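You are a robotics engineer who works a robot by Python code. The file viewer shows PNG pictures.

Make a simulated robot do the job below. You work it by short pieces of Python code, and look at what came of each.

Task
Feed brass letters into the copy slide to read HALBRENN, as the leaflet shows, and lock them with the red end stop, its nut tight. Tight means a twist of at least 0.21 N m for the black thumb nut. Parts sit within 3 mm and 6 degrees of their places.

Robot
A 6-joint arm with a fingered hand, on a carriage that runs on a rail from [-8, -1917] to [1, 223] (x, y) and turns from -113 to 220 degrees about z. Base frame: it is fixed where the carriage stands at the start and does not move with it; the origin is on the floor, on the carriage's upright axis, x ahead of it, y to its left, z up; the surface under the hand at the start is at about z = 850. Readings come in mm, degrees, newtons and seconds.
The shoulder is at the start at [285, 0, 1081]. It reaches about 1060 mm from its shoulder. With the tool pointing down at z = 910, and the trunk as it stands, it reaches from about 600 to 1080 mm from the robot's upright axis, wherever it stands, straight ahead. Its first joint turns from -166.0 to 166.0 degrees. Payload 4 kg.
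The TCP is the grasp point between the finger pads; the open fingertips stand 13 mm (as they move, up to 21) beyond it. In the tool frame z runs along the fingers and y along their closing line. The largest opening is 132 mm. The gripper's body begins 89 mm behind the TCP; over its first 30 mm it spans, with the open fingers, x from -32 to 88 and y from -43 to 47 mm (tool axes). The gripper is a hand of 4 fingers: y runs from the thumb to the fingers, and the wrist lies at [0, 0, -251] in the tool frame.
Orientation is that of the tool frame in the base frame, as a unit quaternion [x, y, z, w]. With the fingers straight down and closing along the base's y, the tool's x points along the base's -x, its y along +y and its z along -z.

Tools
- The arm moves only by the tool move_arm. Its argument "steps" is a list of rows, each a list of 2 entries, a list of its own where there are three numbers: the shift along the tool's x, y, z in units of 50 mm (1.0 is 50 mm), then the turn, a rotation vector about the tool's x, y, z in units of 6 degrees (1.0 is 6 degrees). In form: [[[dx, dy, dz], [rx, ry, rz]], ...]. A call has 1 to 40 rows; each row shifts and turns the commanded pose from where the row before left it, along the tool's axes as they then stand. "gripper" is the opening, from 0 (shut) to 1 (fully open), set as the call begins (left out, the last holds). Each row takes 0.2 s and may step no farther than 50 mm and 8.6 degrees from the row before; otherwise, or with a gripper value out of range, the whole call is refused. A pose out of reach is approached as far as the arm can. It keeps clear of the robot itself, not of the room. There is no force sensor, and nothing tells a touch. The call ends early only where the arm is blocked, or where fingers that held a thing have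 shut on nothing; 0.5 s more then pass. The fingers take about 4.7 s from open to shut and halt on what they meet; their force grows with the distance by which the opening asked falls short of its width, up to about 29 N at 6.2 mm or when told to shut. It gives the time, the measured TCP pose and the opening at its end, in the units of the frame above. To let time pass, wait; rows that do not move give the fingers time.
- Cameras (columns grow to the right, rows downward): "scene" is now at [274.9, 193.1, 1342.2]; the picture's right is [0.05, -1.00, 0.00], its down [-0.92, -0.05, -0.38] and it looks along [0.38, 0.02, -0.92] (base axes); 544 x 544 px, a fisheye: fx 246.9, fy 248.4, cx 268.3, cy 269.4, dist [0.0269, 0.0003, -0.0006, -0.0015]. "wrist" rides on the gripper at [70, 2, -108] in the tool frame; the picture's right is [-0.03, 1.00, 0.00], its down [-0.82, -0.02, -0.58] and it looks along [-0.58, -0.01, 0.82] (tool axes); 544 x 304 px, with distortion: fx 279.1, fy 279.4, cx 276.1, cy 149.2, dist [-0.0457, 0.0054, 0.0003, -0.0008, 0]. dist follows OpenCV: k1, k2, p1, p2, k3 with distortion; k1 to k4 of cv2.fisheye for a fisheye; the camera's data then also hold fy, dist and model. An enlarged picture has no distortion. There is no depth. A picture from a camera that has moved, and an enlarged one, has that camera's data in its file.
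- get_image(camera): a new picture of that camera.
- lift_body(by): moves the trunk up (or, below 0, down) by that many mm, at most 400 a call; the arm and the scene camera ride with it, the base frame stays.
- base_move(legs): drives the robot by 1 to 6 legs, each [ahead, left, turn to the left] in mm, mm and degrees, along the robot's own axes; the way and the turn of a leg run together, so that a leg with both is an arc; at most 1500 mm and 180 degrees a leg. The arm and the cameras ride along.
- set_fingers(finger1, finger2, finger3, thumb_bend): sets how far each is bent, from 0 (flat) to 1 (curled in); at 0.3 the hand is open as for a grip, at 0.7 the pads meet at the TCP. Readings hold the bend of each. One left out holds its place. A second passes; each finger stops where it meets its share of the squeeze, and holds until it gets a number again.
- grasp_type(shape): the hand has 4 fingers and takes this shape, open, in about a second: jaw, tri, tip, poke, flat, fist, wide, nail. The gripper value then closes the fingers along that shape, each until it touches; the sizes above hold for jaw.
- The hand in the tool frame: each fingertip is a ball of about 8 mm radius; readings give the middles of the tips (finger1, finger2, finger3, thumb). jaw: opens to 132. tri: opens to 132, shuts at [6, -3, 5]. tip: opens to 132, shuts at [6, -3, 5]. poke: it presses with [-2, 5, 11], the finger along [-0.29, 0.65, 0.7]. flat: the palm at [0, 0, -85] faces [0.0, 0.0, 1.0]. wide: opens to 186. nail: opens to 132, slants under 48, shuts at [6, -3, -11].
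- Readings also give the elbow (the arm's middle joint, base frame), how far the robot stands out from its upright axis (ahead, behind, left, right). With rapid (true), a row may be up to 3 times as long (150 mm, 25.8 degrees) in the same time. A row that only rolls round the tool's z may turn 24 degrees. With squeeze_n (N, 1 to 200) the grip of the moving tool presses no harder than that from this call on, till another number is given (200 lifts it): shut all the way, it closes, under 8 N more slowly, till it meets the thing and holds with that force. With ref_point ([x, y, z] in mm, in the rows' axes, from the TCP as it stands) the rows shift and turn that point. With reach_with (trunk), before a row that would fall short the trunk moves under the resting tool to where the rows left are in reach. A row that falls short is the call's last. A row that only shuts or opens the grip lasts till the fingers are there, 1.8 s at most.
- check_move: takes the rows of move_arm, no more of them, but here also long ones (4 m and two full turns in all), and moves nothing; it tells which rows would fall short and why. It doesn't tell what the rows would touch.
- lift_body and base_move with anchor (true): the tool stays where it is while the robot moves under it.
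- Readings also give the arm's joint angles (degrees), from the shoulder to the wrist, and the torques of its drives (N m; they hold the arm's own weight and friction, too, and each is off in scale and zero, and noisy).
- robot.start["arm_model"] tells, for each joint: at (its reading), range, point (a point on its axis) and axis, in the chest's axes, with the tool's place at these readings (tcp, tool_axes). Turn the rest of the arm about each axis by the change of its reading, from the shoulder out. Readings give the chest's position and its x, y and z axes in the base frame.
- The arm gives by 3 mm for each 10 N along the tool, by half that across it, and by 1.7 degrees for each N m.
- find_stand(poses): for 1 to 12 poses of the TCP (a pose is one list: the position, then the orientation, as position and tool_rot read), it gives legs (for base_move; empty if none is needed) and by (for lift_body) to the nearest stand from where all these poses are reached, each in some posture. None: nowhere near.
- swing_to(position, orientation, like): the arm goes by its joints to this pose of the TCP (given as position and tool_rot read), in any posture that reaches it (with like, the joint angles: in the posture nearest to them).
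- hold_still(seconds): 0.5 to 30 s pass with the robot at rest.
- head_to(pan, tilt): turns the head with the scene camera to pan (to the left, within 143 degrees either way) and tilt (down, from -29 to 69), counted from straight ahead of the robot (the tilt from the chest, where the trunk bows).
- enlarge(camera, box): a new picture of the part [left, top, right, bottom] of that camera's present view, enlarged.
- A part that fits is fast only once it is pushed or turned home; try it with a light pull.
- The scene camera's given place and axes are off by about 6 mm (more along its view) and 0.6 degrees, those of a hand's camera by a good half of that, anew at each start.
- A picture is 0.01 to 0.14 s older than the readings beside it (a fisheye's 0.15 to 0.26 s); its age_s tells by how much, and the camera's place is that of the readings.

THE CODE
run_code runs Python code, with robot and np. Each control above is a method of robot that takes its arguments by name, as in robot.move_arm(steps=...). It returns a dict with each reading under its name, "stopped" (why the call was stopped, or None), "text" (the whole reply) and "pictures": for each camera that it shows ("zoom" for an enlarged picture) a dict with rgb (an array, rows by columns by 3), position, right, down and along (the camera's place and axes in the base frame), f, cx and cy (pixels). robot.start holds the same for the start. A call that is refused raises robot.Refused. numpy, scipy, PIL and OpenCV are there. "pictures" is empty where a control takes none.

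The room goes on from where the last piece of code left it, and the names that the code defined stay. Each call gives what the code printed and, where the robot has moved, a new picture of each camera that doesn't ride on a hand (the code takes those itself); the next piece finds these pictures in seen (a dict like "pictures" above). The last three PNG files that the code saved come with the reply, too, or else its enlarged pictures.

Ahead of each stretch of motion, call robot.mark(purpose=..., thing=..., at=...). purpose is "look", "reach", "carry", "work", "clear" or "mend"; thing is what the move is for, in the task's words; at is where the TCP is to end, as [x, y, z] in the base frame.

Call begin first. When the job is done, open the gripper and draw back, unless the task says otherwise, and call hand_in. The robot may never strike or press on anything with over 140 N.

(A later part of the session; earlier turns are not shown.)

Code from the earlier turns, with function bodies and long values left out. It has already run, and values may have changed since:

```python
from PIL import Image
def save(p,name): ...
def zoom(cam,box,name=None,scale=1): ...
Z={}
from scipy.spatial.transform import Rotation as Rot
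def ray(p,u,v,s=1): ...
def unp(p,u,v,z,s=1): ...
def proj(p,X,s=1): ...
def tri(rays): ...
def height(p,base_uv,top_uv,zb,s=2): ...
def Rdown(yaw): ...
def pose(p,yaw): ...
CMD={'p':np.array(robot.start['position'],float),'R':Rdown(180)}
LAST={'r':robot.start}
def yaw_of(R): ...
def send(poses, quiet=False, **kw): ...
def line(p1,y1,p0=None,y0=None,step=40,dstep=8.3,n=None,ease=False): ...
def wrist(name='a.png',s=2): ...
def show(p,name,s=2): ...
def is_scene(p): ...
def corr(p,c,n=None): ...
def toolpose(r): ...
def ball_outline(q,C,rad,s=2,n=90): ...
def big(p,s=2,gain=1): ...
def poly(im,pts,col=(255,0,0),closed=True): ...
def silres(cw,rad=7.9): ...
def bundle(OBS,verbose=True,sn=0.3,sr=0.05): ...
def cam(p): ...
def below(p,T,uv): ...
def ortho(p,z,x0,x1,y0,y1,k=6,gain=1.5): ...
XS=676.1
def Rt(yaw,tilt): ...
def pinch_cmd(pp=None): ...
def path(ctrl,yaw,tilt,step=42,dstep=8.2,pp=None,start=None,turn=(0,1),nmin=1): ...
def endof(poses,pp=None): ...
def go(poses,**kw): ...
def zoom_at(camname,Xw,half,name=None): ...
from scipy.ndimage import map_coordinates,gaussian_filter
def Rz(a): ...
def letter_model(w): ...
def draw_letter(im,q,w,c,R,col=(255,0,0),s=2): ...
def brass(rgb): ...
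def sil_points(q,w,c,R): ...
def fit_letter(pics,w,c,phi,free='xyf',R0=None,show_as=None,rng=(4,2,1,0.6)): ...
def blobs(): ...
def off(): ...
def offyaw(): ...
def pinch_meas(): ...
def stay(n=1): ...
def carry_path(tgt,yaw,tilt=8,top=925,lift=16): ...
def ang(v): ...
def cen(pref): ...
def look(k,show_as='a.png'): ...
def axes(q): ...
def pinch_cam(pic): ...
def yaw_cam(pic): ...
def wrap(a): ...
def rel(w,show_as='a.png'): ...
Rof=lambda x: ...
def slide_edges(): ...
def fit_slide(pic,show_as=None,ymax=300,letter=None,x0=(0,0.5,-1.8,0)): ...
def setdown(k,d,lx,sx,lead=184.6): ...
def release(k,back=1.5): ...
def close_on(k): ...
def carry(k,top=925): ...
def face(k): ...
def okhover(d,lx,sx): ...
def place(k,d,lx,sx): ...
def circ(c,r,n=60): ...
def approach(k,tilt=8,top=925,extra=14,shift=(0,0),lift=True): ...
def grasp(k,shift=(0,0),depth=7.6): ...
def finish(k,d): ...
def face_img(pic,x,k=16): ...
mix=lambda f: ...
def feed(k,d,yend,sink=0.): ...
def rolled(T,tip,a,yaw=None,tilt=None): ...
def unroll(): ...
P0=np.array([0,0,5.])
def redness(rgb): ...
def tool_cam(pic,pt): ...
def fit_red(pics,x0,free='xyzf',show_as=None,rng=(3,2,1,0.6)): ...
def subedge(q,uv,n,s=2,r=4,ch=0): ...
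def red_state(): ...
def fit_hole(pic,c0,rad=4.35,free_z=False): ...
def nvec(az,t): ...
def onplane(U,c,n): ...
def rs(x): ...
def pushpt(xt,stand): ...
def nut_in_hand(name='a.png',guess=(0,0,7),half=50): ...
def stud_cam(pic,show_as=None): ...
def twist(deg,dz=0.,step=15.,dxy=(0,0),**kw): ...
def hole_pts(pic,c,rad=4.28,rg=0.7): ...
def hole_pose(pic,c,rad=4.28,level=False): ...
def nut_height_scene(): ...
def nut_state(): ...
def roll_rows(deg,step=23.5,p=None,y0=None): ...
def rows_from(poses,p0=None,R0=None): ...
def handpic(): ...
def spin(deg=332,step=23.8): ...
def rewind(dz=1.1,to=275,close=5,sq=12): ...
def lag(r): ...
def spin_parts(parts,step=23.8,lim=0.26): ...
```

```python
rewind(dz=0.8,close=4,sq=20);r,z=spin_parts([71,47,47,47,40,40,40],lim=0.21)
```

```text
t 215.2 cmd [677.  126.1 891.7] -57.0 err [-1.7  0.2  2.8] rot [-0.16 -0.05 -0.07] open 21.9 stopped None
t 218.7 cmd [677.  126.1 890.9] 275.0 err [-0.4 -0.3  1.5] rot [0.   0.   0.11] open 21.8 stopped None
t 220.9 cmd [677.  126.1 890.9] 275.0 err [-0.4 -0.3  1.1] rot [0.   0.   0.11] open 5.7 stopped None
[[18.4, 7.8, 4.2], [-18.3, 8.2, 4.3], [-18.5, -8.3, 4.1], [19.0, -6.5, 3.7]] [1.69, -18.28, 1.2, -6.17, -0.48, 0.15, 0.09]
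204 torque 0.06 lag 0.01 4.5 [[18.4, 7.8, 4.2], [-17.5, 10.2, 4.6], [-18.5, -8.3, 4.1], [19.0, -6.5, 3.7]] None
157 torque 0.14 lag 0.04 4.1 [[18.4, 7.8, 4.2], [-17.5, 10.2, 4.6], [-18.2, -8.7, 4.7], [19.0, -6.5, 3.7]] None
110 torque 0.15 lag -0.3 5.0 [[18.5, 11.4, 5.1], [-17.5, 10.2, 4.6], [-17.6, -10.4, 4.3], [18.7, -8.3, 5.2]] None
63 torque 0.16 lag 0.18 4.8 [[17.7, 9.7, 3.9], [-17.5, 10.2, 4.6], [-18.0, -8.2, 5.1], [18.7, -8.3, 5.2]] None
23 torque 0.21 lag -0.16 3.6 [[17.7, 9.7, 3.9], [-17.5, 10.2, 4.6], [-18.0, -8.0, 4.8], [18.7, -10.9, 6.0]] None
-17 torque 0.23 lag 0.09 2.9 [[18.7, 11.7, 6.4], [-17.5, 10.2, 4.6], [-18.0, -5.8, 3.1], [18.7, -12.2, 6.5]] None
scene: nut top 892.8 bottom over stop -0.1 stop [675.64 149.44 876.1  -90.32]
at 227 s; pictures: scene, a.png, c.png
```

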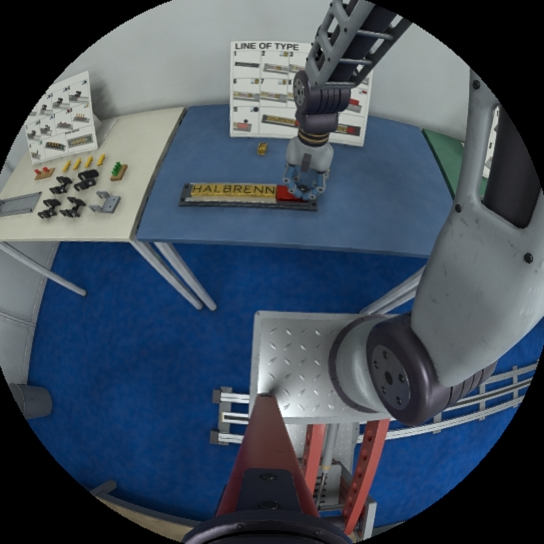

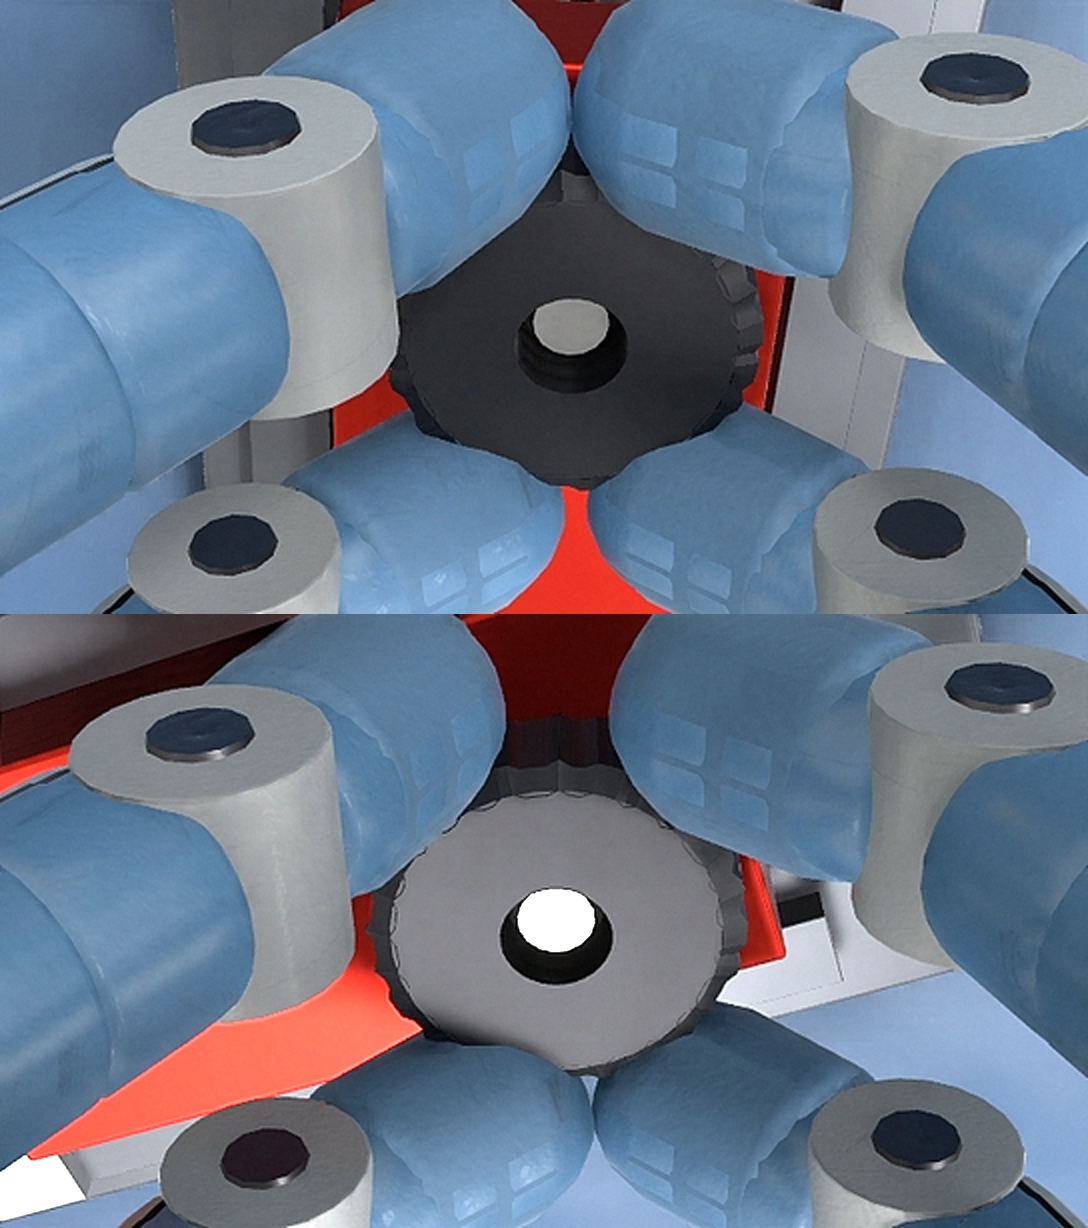

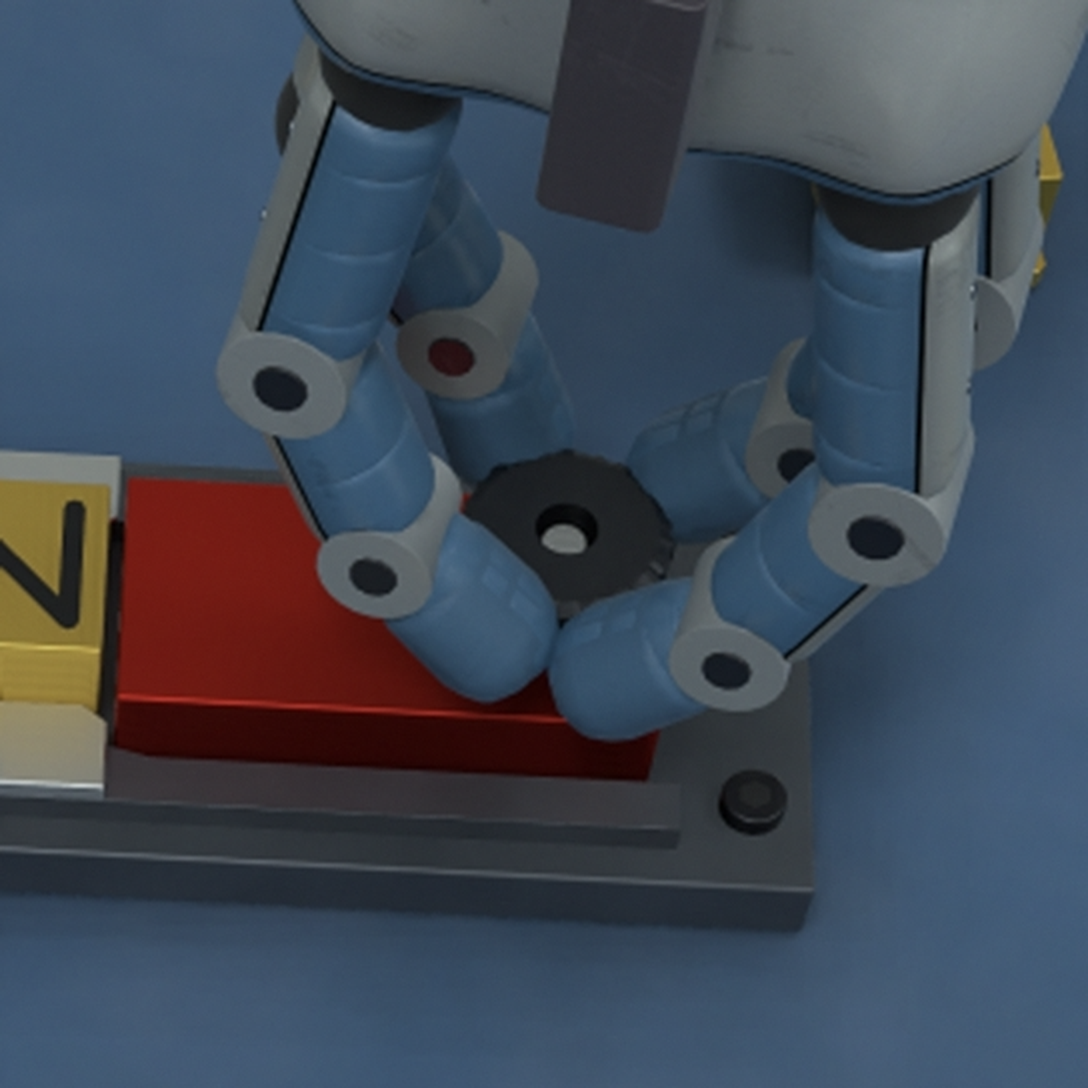

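```python
r=go(stay(),gripper=36/132);print(r['fingertips'],r['joint torques'])
AX=np.array([18.6,0.,5]);STUD=pinch_cmd(P0)+[0,0.2,0.4]
a=roll_rows(-17-214,23.8);s=(a[-1][0]+a[-1][2]@AX,a[-1][1],0.);b=path([STUD],230,0,pp=AX,step=10,start=s)
robot.mark(purpose='work',thing='black thumb nut',at=list(map(float,b[-1][0])))
r=go(a+b);PN=np.array([18.6,0,5]);xn,pc,S=nut_state()
```

```text
t 228.5 cmd [677.  126.1 890.9] -17.0 err [-1.2  0.8  2.7] rot [0.15 0.21 0.2 ] open 36.2 stopped None
[[18.1, 26.8, 5.4], [-17.5, 25.3, 4.6], [-17.8, -26.8, 5.3], [17.9, -26.8, 5.1]] [0.28, -17.22, 1.18, -5.89, -0.18, 0.06, 0.09]
t 231.3 cmd [688.96 140.55 891.3 ] 230.0 err [-1.46  0.75  2.6 ] rot [-0.1  -0.05  0.31] open 36.2 stopped None
stop [676.05 150.04 874.05 -90.33] 0.11 111
nut top - stud top [-0.57 -0.1   5.99] [-0.46  0.12] 0.009 in tool [ 0.61 -0.09 -6.23] bottom over stop 2.59 pinch-stud [-0.24  0.43 -0.24]
scene: nut top 892.8 bottom over stop -0.1 stop [675.68 149.56 876.1  -90.12]
[[18.1, 26.8, 5.4], [-17.5, 25.3, 4.6], [-17.8, -26.8, 5.3], [17.9, -26.8, 5.1]] -121.1 [0.22, -18.1, 1.09, -5.93, -0.23, 0.04, 0.14]
at 231 s; pictures: scene, a.png, b.png, c.png
```

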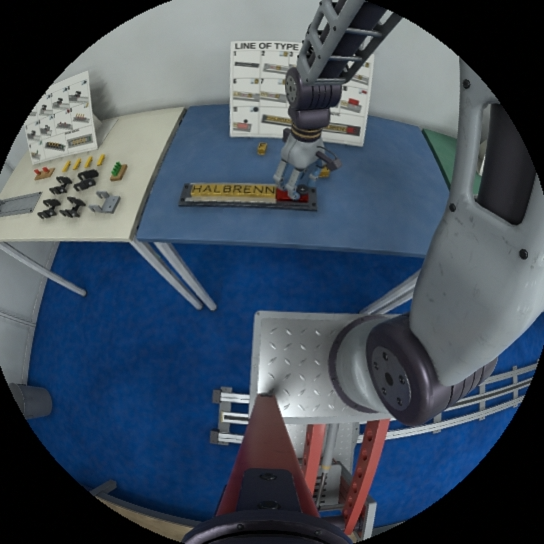

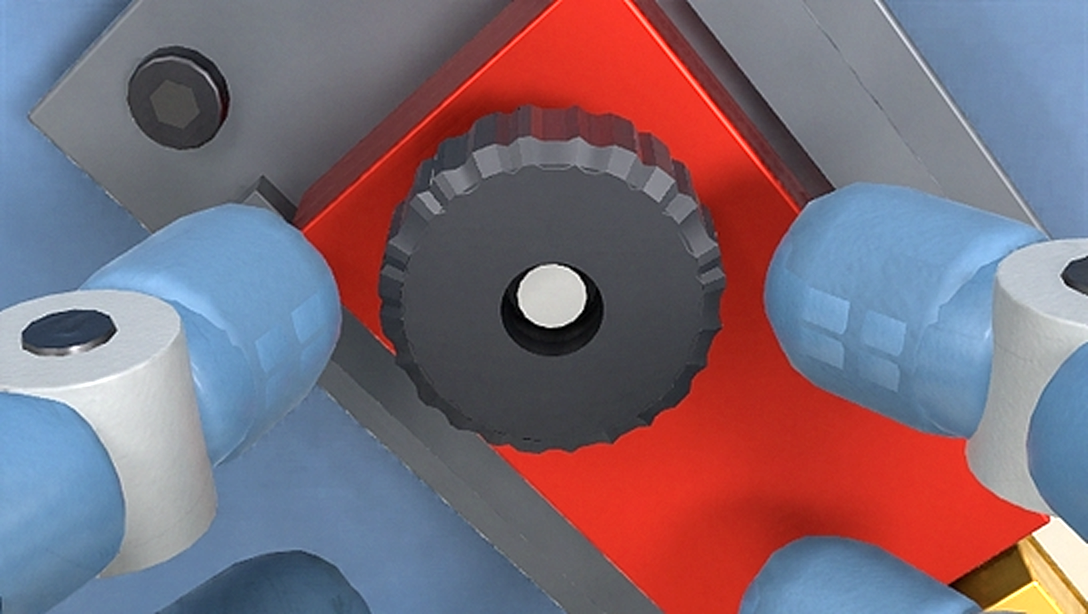

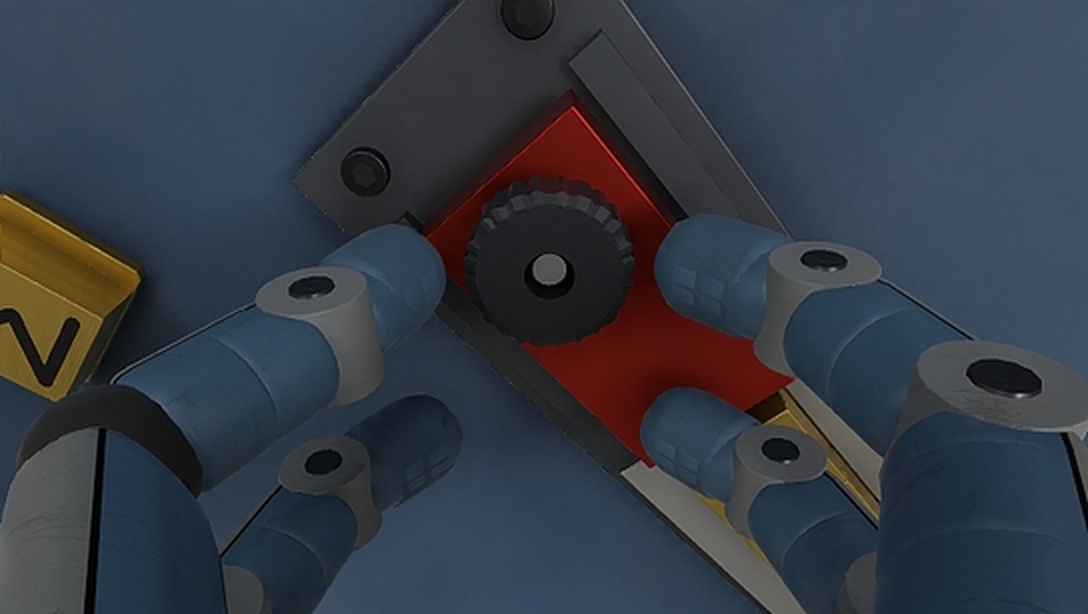

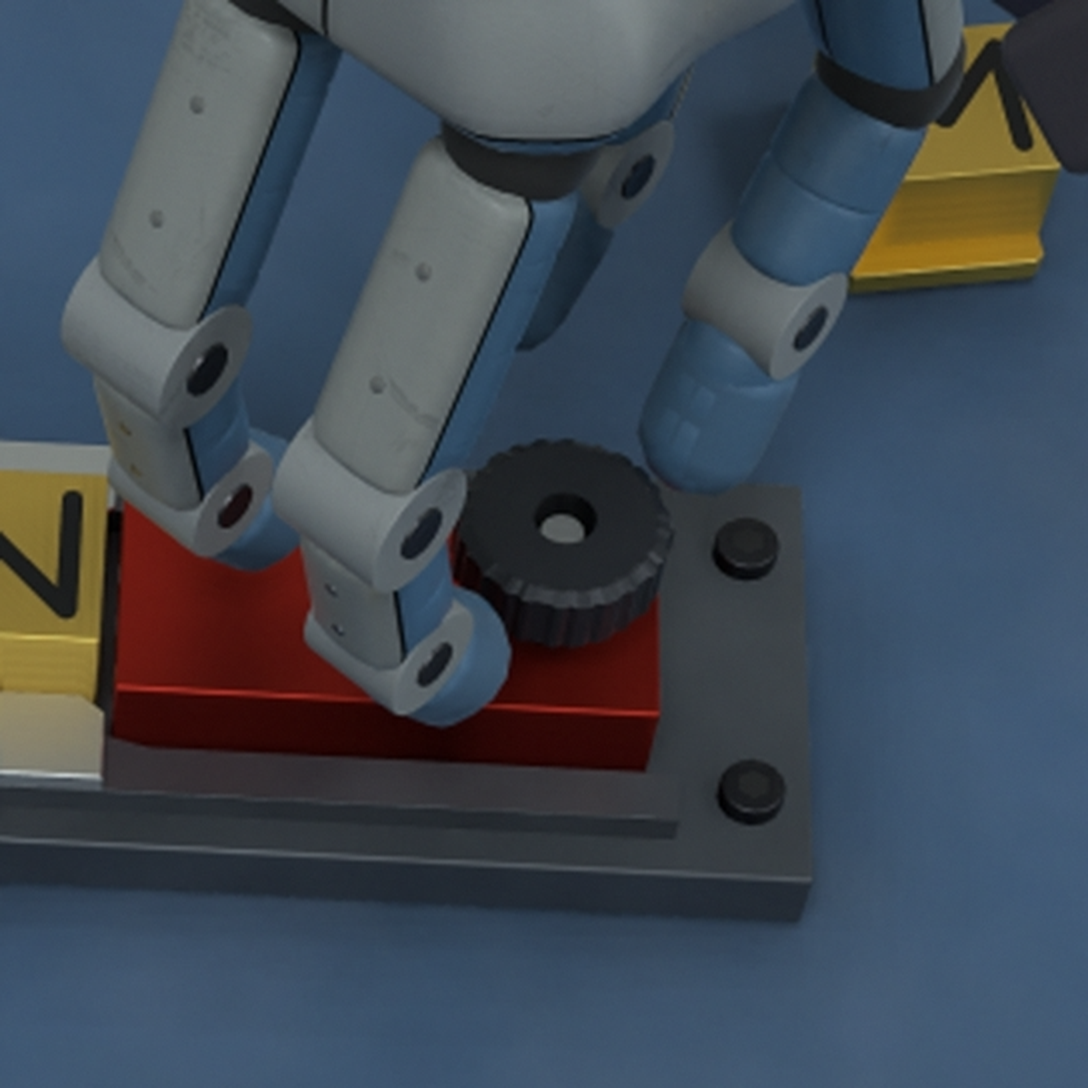

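```python
print(CMD); print(LAST['r']['text'])
nut_state()
```

```text
{'p': array([688.96, 140.55, 891.3 ]), 'R': array([[-0.64, -0.77,  0.  ],
       [-0.77,  0.64,  0.  ],
       [ 0.  ,  0.  , -1.  ]]), 'yaw': 230.0, 'tilt': 0.0}
time: 231.3
position: [687.5, 141.3, 893.9]
tool_rot: [-0.425, 0.905, -0.001, 0.0]
opening: 36.2
shape: tip
bend: [0.59, 0.59, 0.59, 0.59]
fingertips: [[18.1, 26.8, 5.4], [-17.5, 25.3, 4.6], [-17.8, -26.8, 5.3], [17.9, -26.8, 5.1]]
joint angles: [-19.3, 23.6, 0.0, 126.9, 0.0, 29.5, -121.1]
joint torques: [0.22, -18.1, 1.09, -5.93, -0.23, 0.04, 0.14]
elbow: [481.2, 70.3, 1453.6]
joints allow a turn about the tool's z of: [290.0, -50.0]
trunk travel left (down, up): [-397.0, 232.0]
robot x, y, heading: [2.7, -3.1, -0.0]
stands out: [755.0, 300.0, 454.0, 2147.0]
chest position: [284.2, -0.1, 1082.4]
chest axes: [[1.0, 0.0, 0.0001], [0.0, 1.0, 0.0], [-0.0001, 0.0, 1.0]]
head pan, tilt: [2.9, 67.4]
stop [676.07 150.06 873.99 -90.36] 0.12 111
nut top - stud top [-0.6  -0.14  6.11] [-0.61  0.15] 0.011 in tool [ 0.64 -0.09 -6.29] bottom over stop 2.71 pinch-stud [-0.25  0.41 -0.18]
scene: nut top 892.8 bottom over stop -0.1 stop [675.68 149.56 876.1  -90.1 ]
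[[18.1, 26.8, 5.4], [-17.5, 25.3, 4.6], [-17.8, -26.8, 5.3], [17.9, -26.8, 5.1]] -121.1 [0.22, -18.1, 1.09, -5.93, -0.23, 0.04, 0.14]
at 231 s; pictures: a.png, b.png, c.png
```

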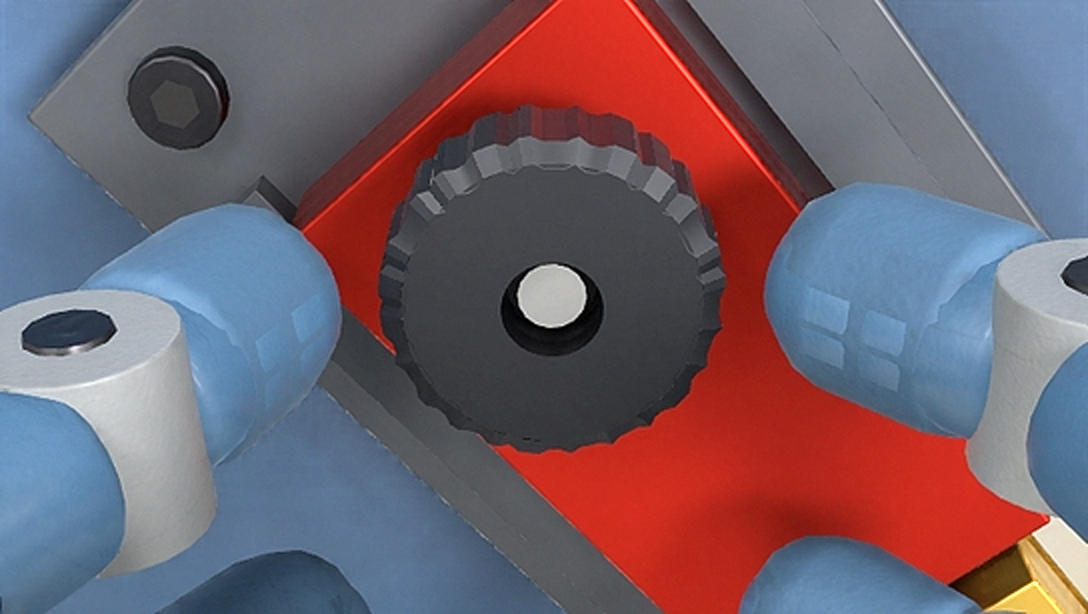

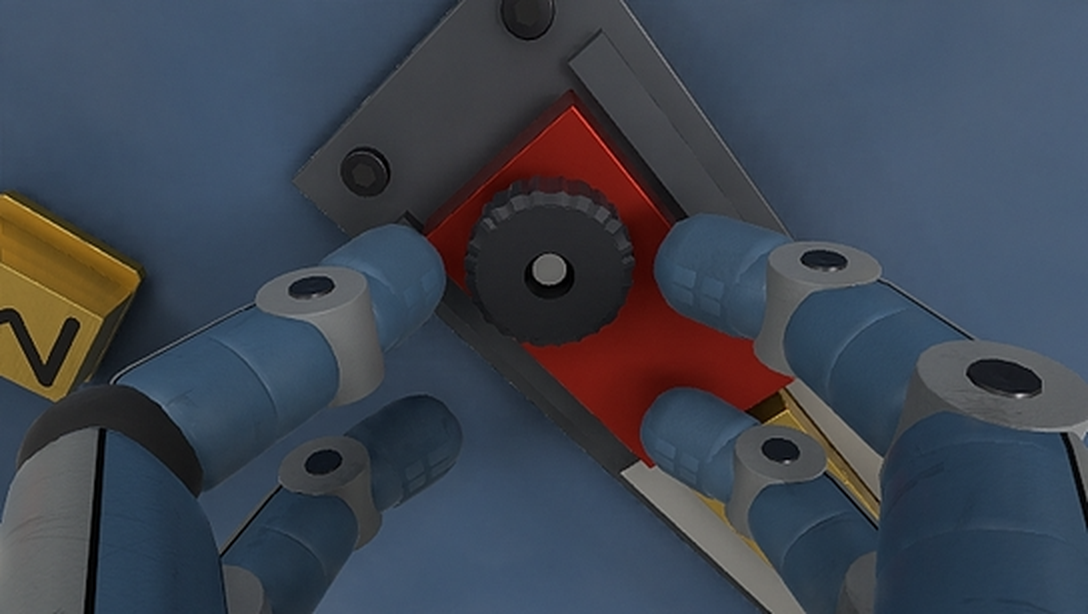

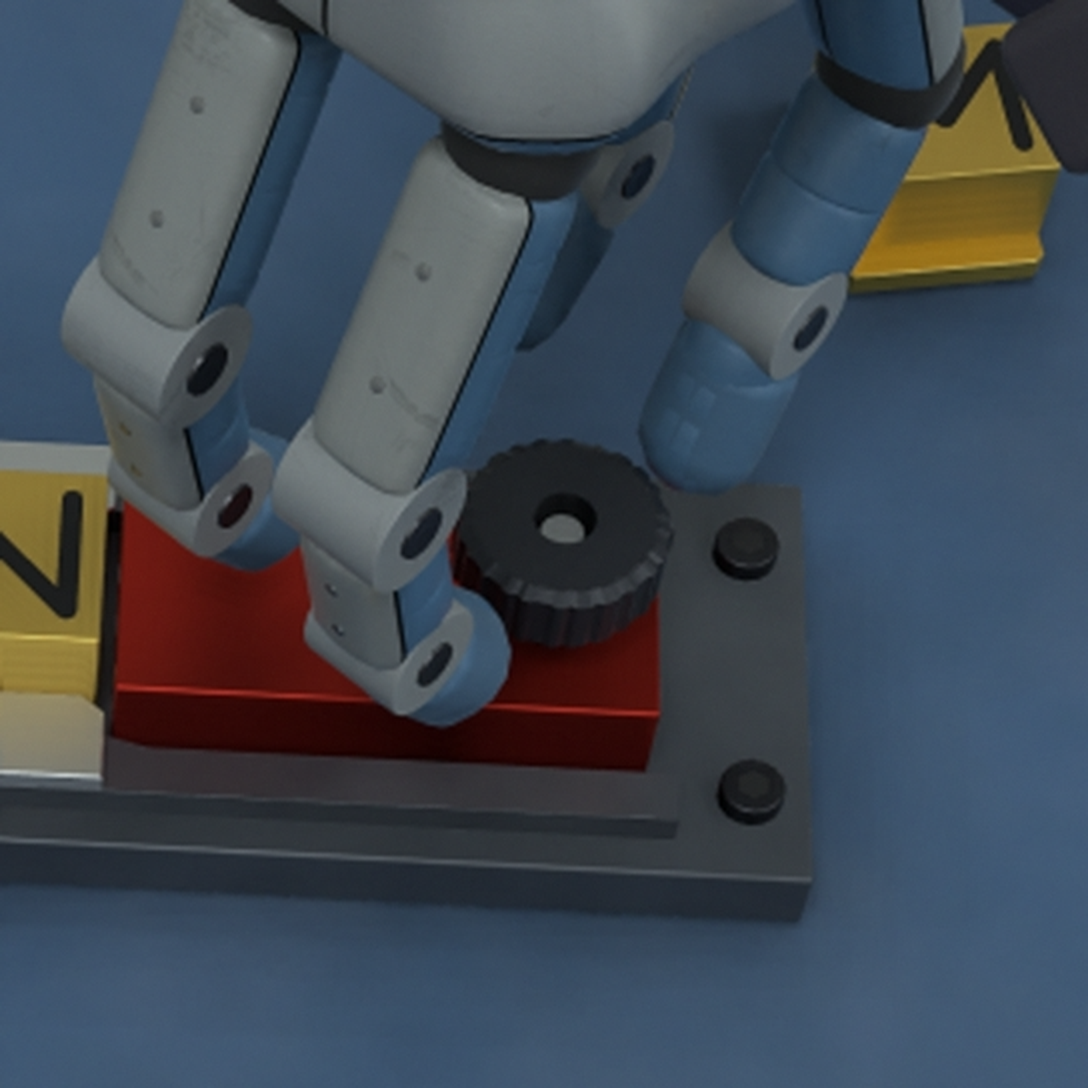

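```python
robot.mark(purpose='work',thing='black thumb nut',at=list(map(float,CMD['p'])))
r=go(stay(),gripper=0,squeeze_n=200)
print(r['text'])
nut_state()
```

```text
t 233.5 cmd [688.96 140.55 891.3 ] 230.0 err [-1.16 -0.15  2.1 ] rot [-0.06 -0.15  0.21] open 16.8 stopped None
time: 233.5
position: [687.8, 140.4, 893.4]
tool_rot: [-0.424, 0.905, -0.001, 0.001]
opening: 16.8
shape: tip
bend: [0.63, 0.72, 0.72, 0.62]
fingertips: [[17.9, 18.9, 5.0], [-18.6, 5.4, 2.7], [-18.1, -4.0, 3.9], [18.4, -18.5, 3.9]]
joint angles: [-19.2, 23.7, 0.0, 127.0, 0.1, 29.3, -121.1]
joint torques: [0.34, -18.39, 1.13, -6.61, 0.02, 0.19, 0.13]
elbow: [477.7, 67.5, 1453.4]
joints allow a turn about the tool's z of: [290.0, -50.0]
trunk travel left (down, up): [-397.0, 232.0]
robot x, y, heading: [2.7, -3.1, -0.0]
stands out: [747.0, 300.0, 454.0, 2147.0]
chest position: [284.3, -0.1, 1082.3]
chest axes: [[1.0, 0.0, -0.0001], [0.0, 1.0, 0.0], [0.0001, 0.0, 1.0]]
head pan, tilt: [2.9, 67.4]
stop [675.78 150.82 873.44 -90.37] 0.11 78
nut top - stud top [-0.57 -0.06  5.87] [0.09 0.32] 0.012 in tool [ 0.62  0.13 -6.73] bottom over stop 2.47 pinch-stud [-0.06  0.33 -0.86]
scene: nut top 892.8 bottom over stop -0.1 stop [675.64 149.47 876.1  -90.16]
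[[17.9, 18.9, 5.0], [-18.6, 5.4, 2.7], [-18.1, -4.0, 3.9], [18.4, -18.5, 3.9]] -121.1 [0.34, -18.39, 1.13, -6.61, 0.02, 0.19, 0.13]
at 234 s; pictures: scene, a.png, b.png, c.png
```

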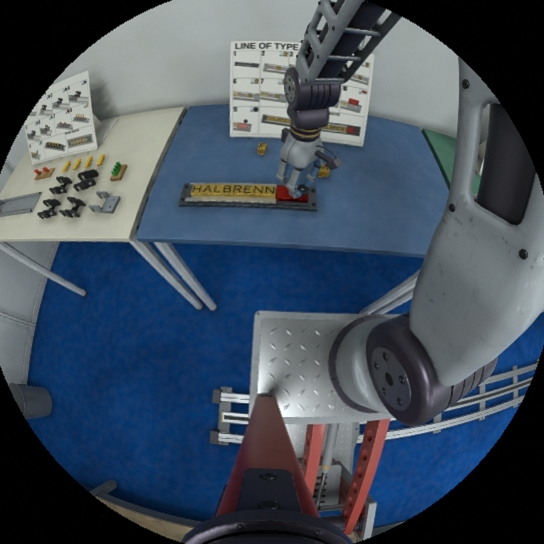

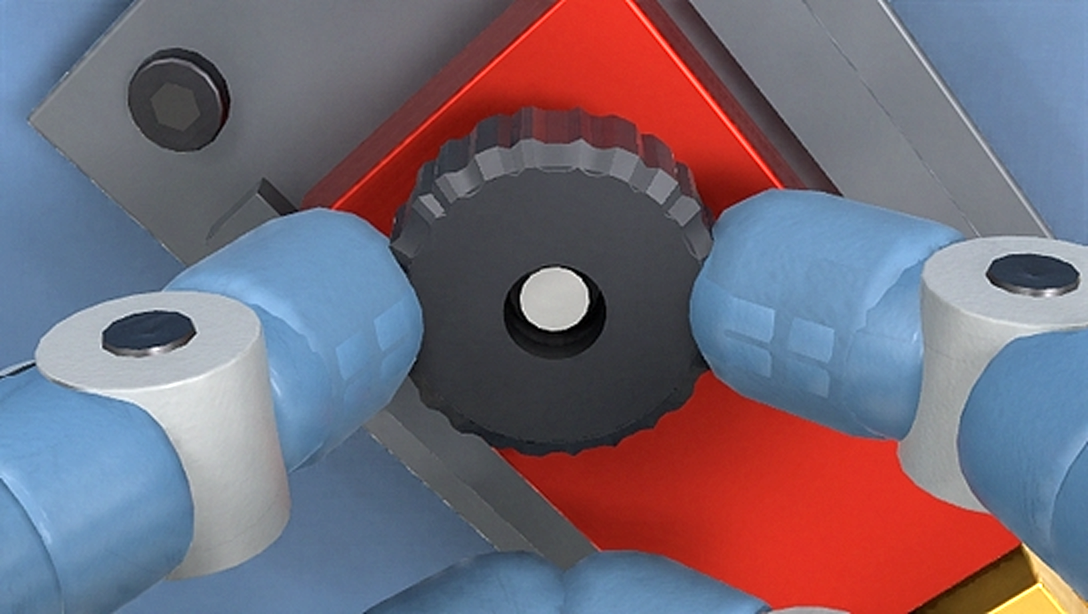

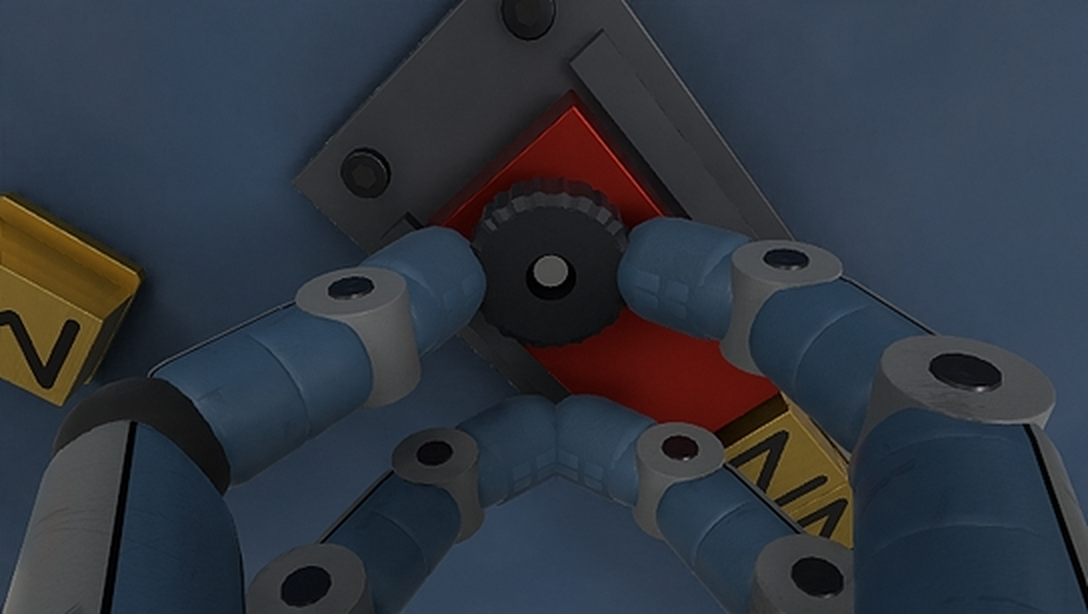

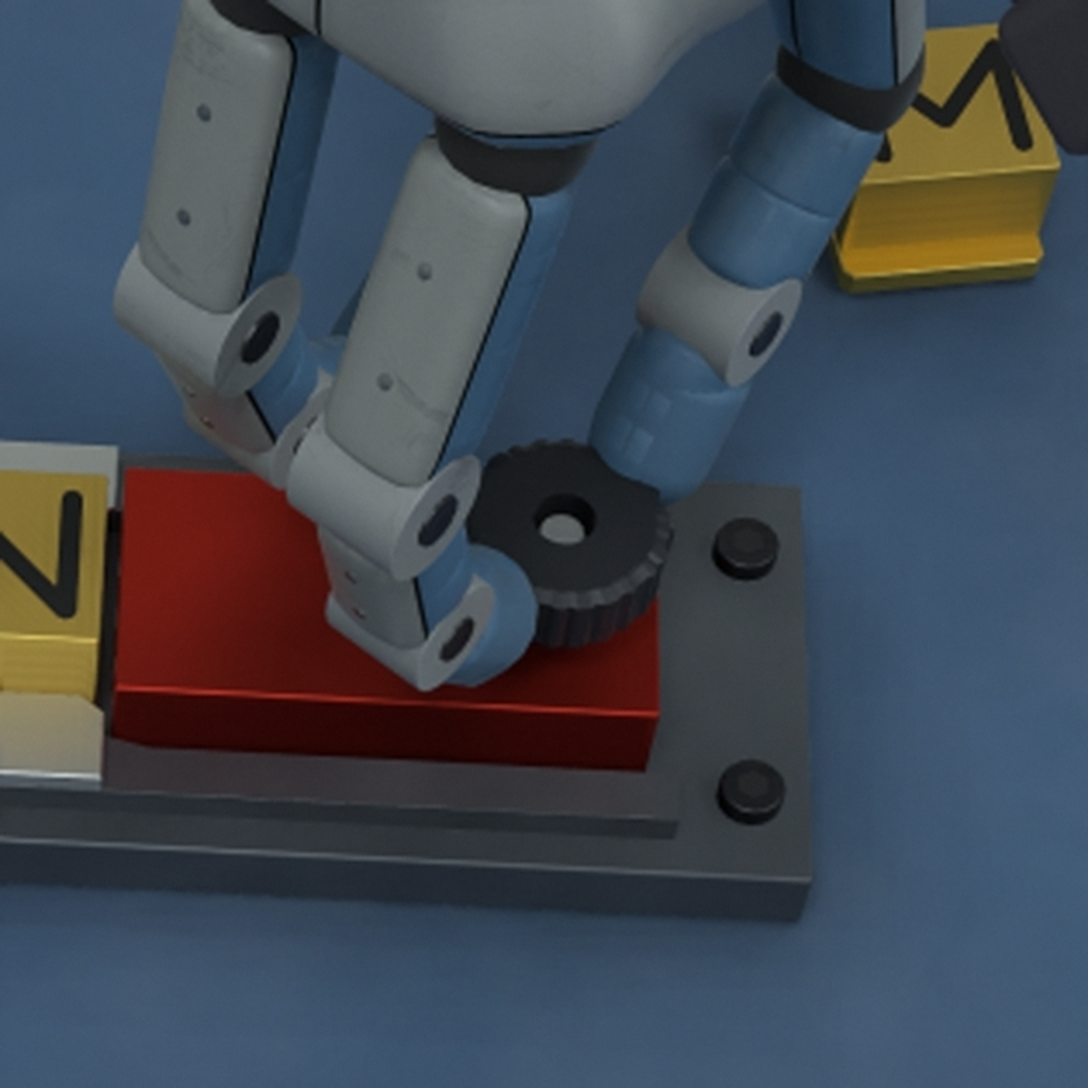

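```python
def knurl_prof():
    p=robot.get_image(camera='wrist')['pictures']['wrist'];pc=tool_cam(p,PN);g=pc+Rdown(CMD['yaw'])@[0.5,0,-6.5]
    pic=zoom_at('wrist',g,45);xn,e=hole_pose(pic,g,level=True);q=cam(pic)
    G=q['rgb'].astype(float).mean(2)
    th=np.radians(np.arange(0,360,0.5));rows=[]
    for rr,dz in [(11.5,0),(12,0),(12.5,-0.3),(13,-0.8),(13.4,-1.2),(13.8,-1.8),(13.8,-3),(13.8,-4.5),(13.8,-6),(13.8,-7.5),(13.8,-9)]:
        P=np.c_[xn[0]+rr*np.cos(th),xn[1]+rr*np.sin(th),np.full(len(th),xn[2]+dz)]
        rows.append(map_coordinates(G,proj(q,P).T[::-1],order=1))
    s=zoom_at('scene',[XS,127,888],25)
    return dict(yaw=CMD['yaw'],prof=np.array(rows),pic=pic,xn=xn,scene=s)
KN=[knurl_prof()]
endp=pinch_cmd(AX)-Rdown(CMD['yaw']-16)@AX
robot.mark(purpose='work',thing='black thumb nut',at=list(map(float,endp)))
r=twist(16,dz=0.,step=8.0)
print(r['joint torques'],lag(r),r['fingertips'])
KN.append(knurl_prof())
Image.fromarray(np.vstack([big(k['pic'],2,1.8) for k in KN])).save('a.png')
Image.fromarray(np.hstack([big(k['scene'],1,2.2) for k in KN])).save('b.png')
tq=[robot.get_image(camera='wrist').get('joint torques') for _ in range(5)];print(tq)
```

```text
t 234.4 cmd [692.42 136.7  891.3 ] 214.0 err [0.58 1.1  1.8 ] rot [ 0.14 -0.08  0.08] open 16.9 stopped None
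[0.32, -17.66, 1.09, -5.28, -0.22, 0.8, 0.15] 0.07907018770339119 [[17.9, 18.9, 5.0], [-18.6, 5.4, 2.7], [-18.1, -4.0, 3.9], [18.4, -18.5, 3.9]]
[None, None, None, None, None]
at 234 s; pictures: scene, a.png, b.png
```

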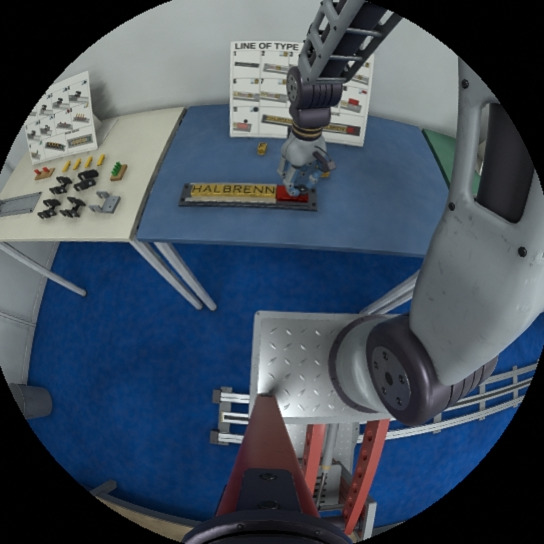

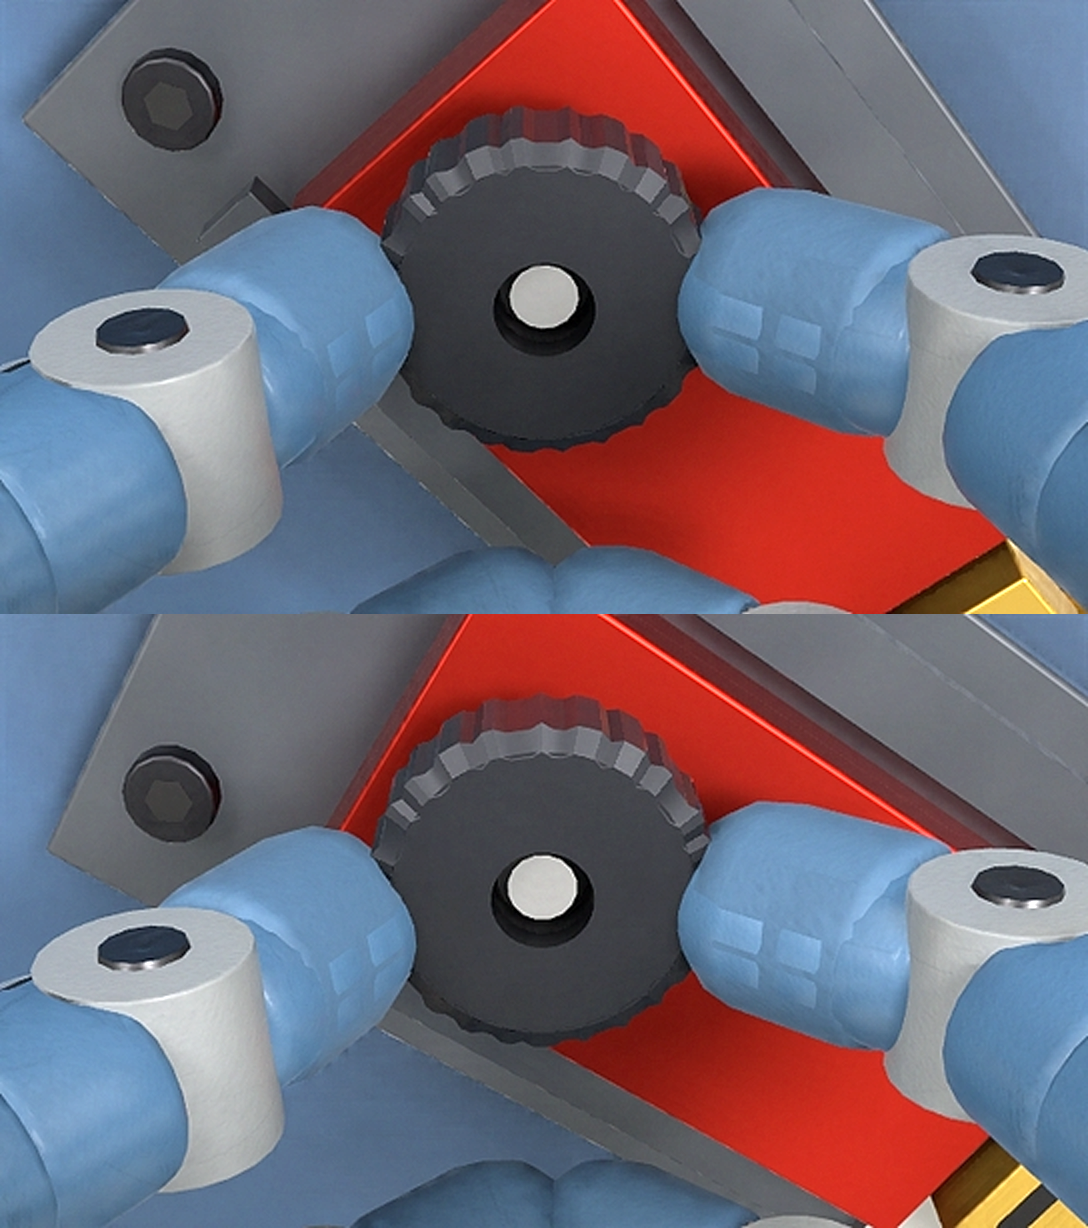

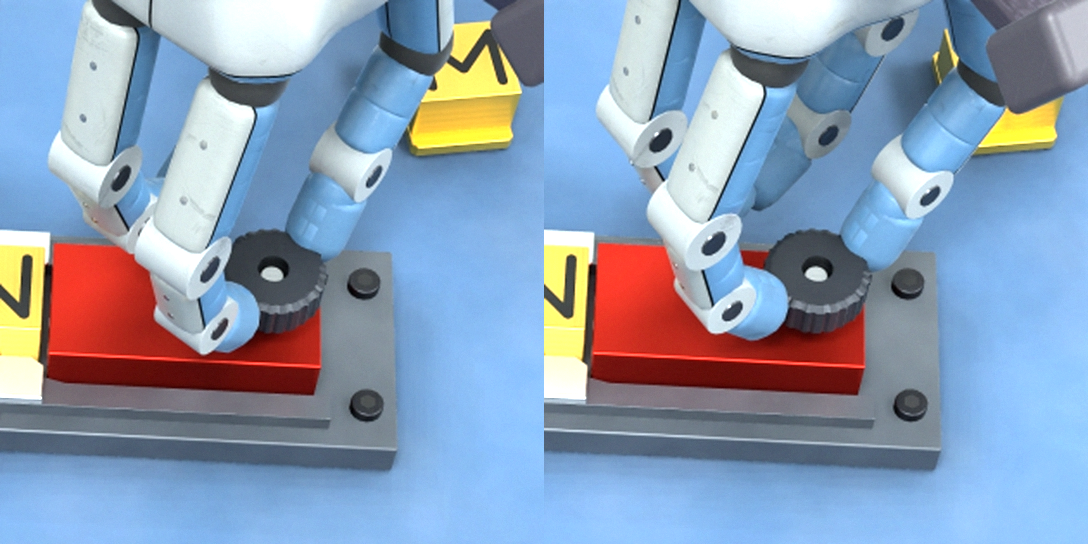

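```python
def showprof(KN,name='a.png'):
    ims=[]
    for k in KN:
        P=k['prof'];ims.append(np.repeat(np.clip((P-15)*3.2,0,255),8,0));ims.append(np.full((4,P.shape[1]),255))
    Image.fromarray(np.repeat(np.vstack(ims),2,1).astype(np.uint8)).save(name)
showprof(KN)
th=np.radians(np.arange(0,360,0.5))
for k in KN:
    xd=Rdown(k['yaw'])[:,0];a0=np.arctan2(xd[1],xd[0]);d=np.angle(np.exp(1j*(th-a0)));w=np.clip(np.cos(d*90/70),0,1)*(np.abs(d)<np.radians(70))
    s=k['prof'][3:6].mean(0);s=s-np.average(s,weights=w)
    F=np.array([np.sum(w*s*np.exp(-1j*n*th)) for n in range(14,34)])
    print(k['yaw'],np.degrees(a0),k['xn'],14+np.argmax(np.abs(F)),np.abs(F).round(0), 'ph24',-np.degrees(np.angle(F[10]))/24)
```

```text
230.0 -130.0 [674.52 127.65 892.75   0.16   0.01] 25 [ 88.  41.  61.  38.  80. 129. 129.  78. 194. 429. 616. 640. 464. 168.
 177. 325. 290. 138. 139. 218.] ph24 -5.175334391085666
214.0 -146.00000000000003 [673.4  127.19 892.57   0.08  -0.19] 25 [139.  56.  37.  72.  94. 110. 106. 105. 197. 410. 617. 657. 465. 144.
 220. 349. 283. 107.  82. 172.] ph24 2.616063260116234
at 234 s; pictures: a.png
```

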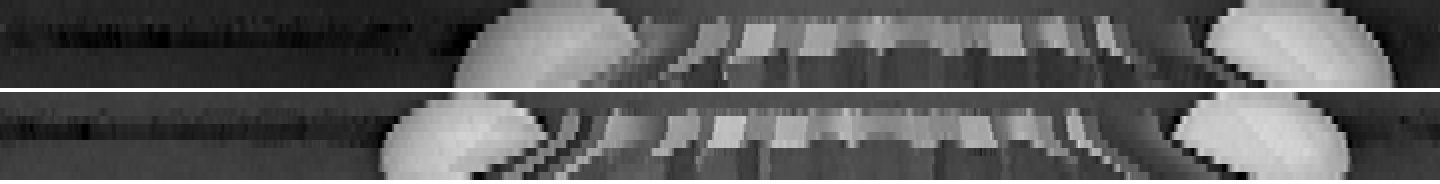

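```python
def kphase(k):
    xd=Rdown(k['yaw'])[:,0];a0=np.arctan2(xd[1],xd[0]);d=np.angle(np.exp(1j*(th-a0)));w=np.clip(np.cos(d*90/70),0,1)*(np.abs(d)<np.radians(70))
    s=k['prof'][3:6].mean(0);s=s-np.average(s,weights=w)
    return -np.degrees(np.angle(np.sum(w*s*np.exp(-1j*24*th))))/24
def koff(k): return Rdown(k['yaw']).T@(k['xn'][:3]-tool_cam(k['pic'],PN))
for k in KN: print(k['yaw'],kphase(k))
p=robot.get_image(camera='wrist')['pictures']['wrist'];off=KN[-1]['xn'][:3]-tool_cam(p,PN);print('off',off,Rdown(CMD['yaw']).T@off)
def tw(deg,dxy=(0,0),dz=0.):
    endp=pinch_cmd(AX)+[dxy[0],dxy[1],-dz]-Rdown(CMD['yaw']-deg)@AX
    robot.mark(purpose='work',thing='black thumb nut',at=list(map(float,endp)))
    r=twist(deg,dz=dz,step=8.0,dxy=dxy)
    print(r['joint torques'],'lag',round(lag(r),2),r['fingertips'])
    KN.append(knurl_prof());p=robot.get_image(camera='wrist')['pictures']['wrist'];off=KN[-1]['xn'][:3]-tool_cam(p,PN);KN[-1]['off']=off
    print('nut turned cw (mod 15)',round((kphase(KN[-2])-kphase(KN[-1]))%15,1),'nut in tool',Rdown(CMD['yaw']).T@off)
    Image.fromarray(np.vstack([big(k['pic'],2,1.8) for k in KN[-2:]])).save('a.png');showprof(KN,'b.png');return r
r=tw(24,dxy=off[:2]*0.6)
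```

```text
230.0 -5.175334391085666
214.0 2.616063260116234
off [-2.34 -1.56  6.76] [ 2.81  0.02 -6.76]
t 235.4 cmd [693.91 128.6  891.3 ] 190.0 err [0.79 0.6  2.2 ] rot [ 0.01 -0.11  0.21] open 17.2 stopped None
[0.49, -16.89, 1.07, -3.63, -0.2, 1.45, 0.28] lag 0.21 [[17.8, 20.2, 5.3], [-18.6, 5.4, 2.7], [-18.1, -4.0, 3.9], [16.9, -18.0, 3.8]]
nut turned cw (mod 15) 1.9 nut in tool [ 1.36  0.18 -6.46]
at 235 s; pictures: scene, a.png, b.png
```

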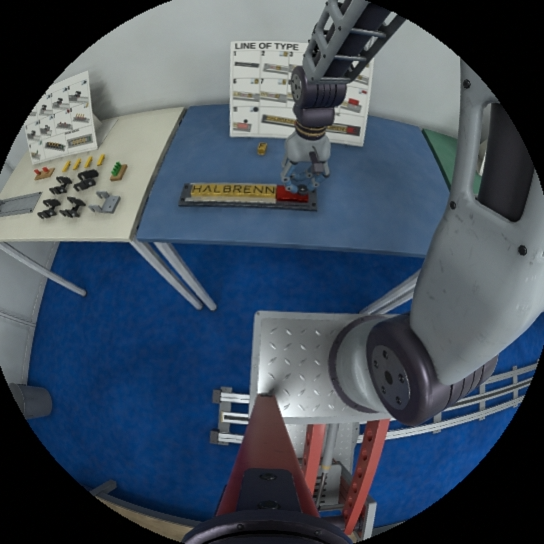

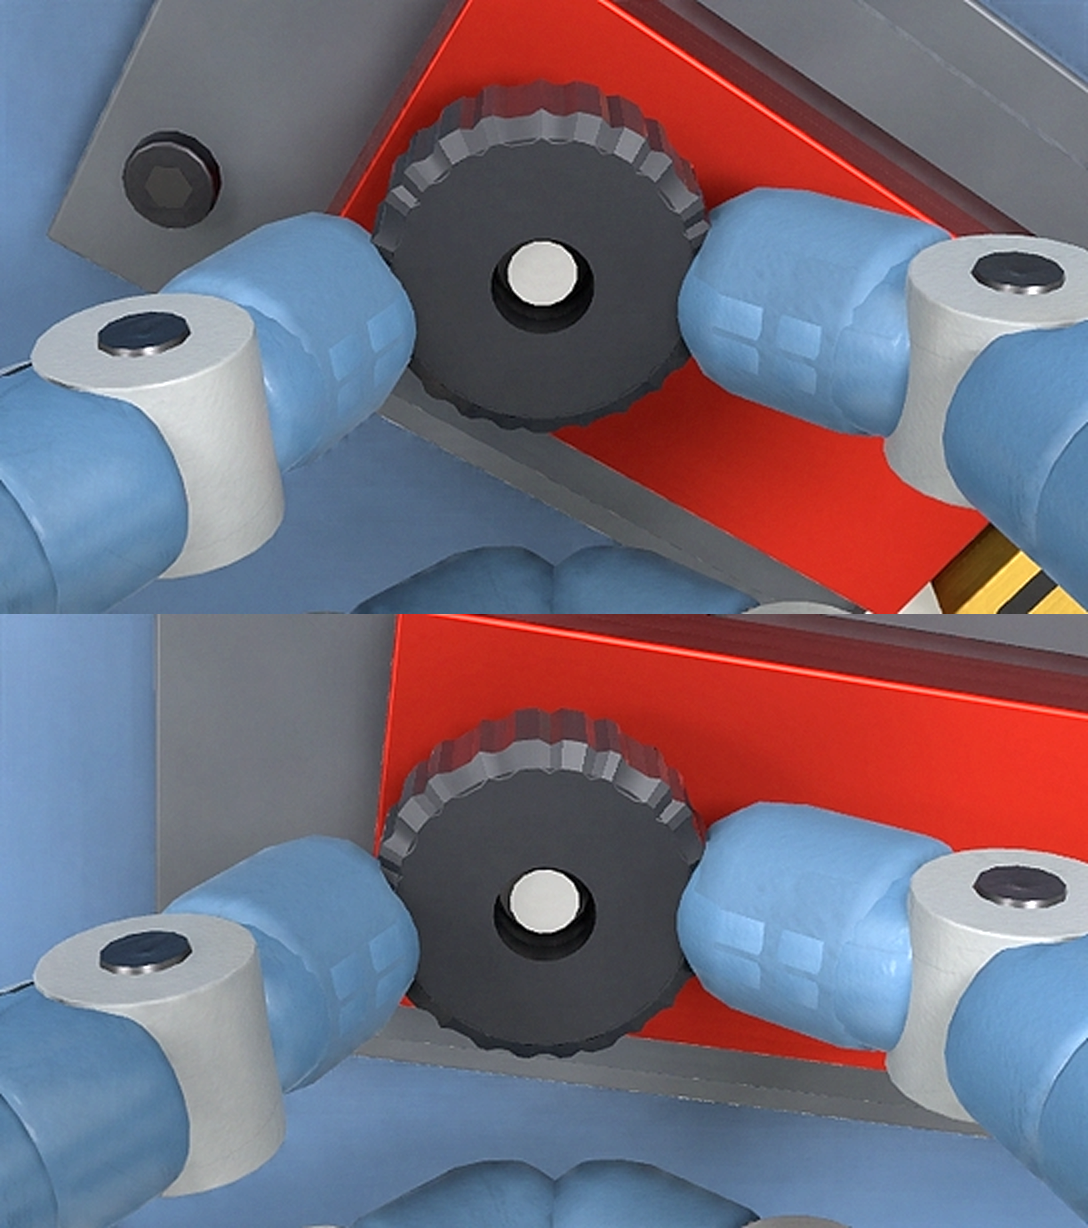

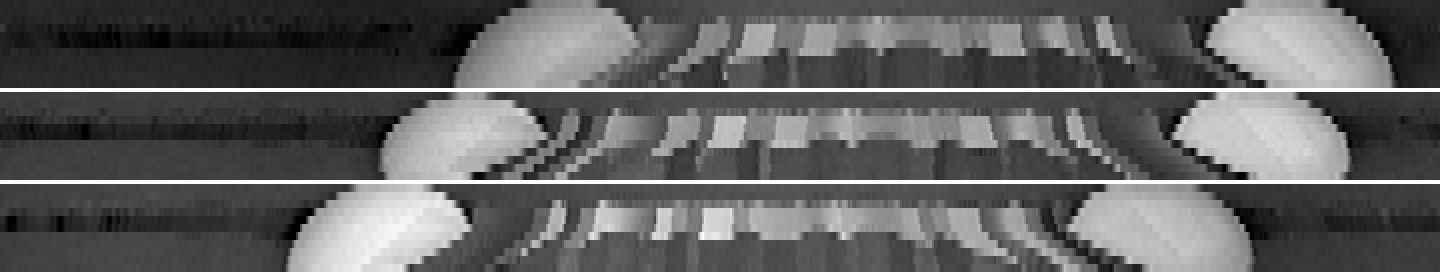

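```python
off=KN[-1]['off']
r=tw(12,dxy=off[:2]*0.5)
```

```text
t 236.3 cmd [693.5  124.69 891.3 ] 178.0 err [-0.3   0.91  2.7 ] rot [ 0.22 -0.46  0.51] open 17.2 stopped None
[1.18, -16.82, 1.01, -4.54, 0.04, 0.93, 0.45] lag 0.51 [[17.8, 20.2, 5.3], [-18.6, 5.4, 2.7], [-18.1, -4.0, 3.9], [16.7, -19.0, 4.1]]
nut turned cw (mod 15) 4.7 nut in tool [ 0.1   0.3  -6.22]
at 236 s; pictures: scene, a.png, b.png
```

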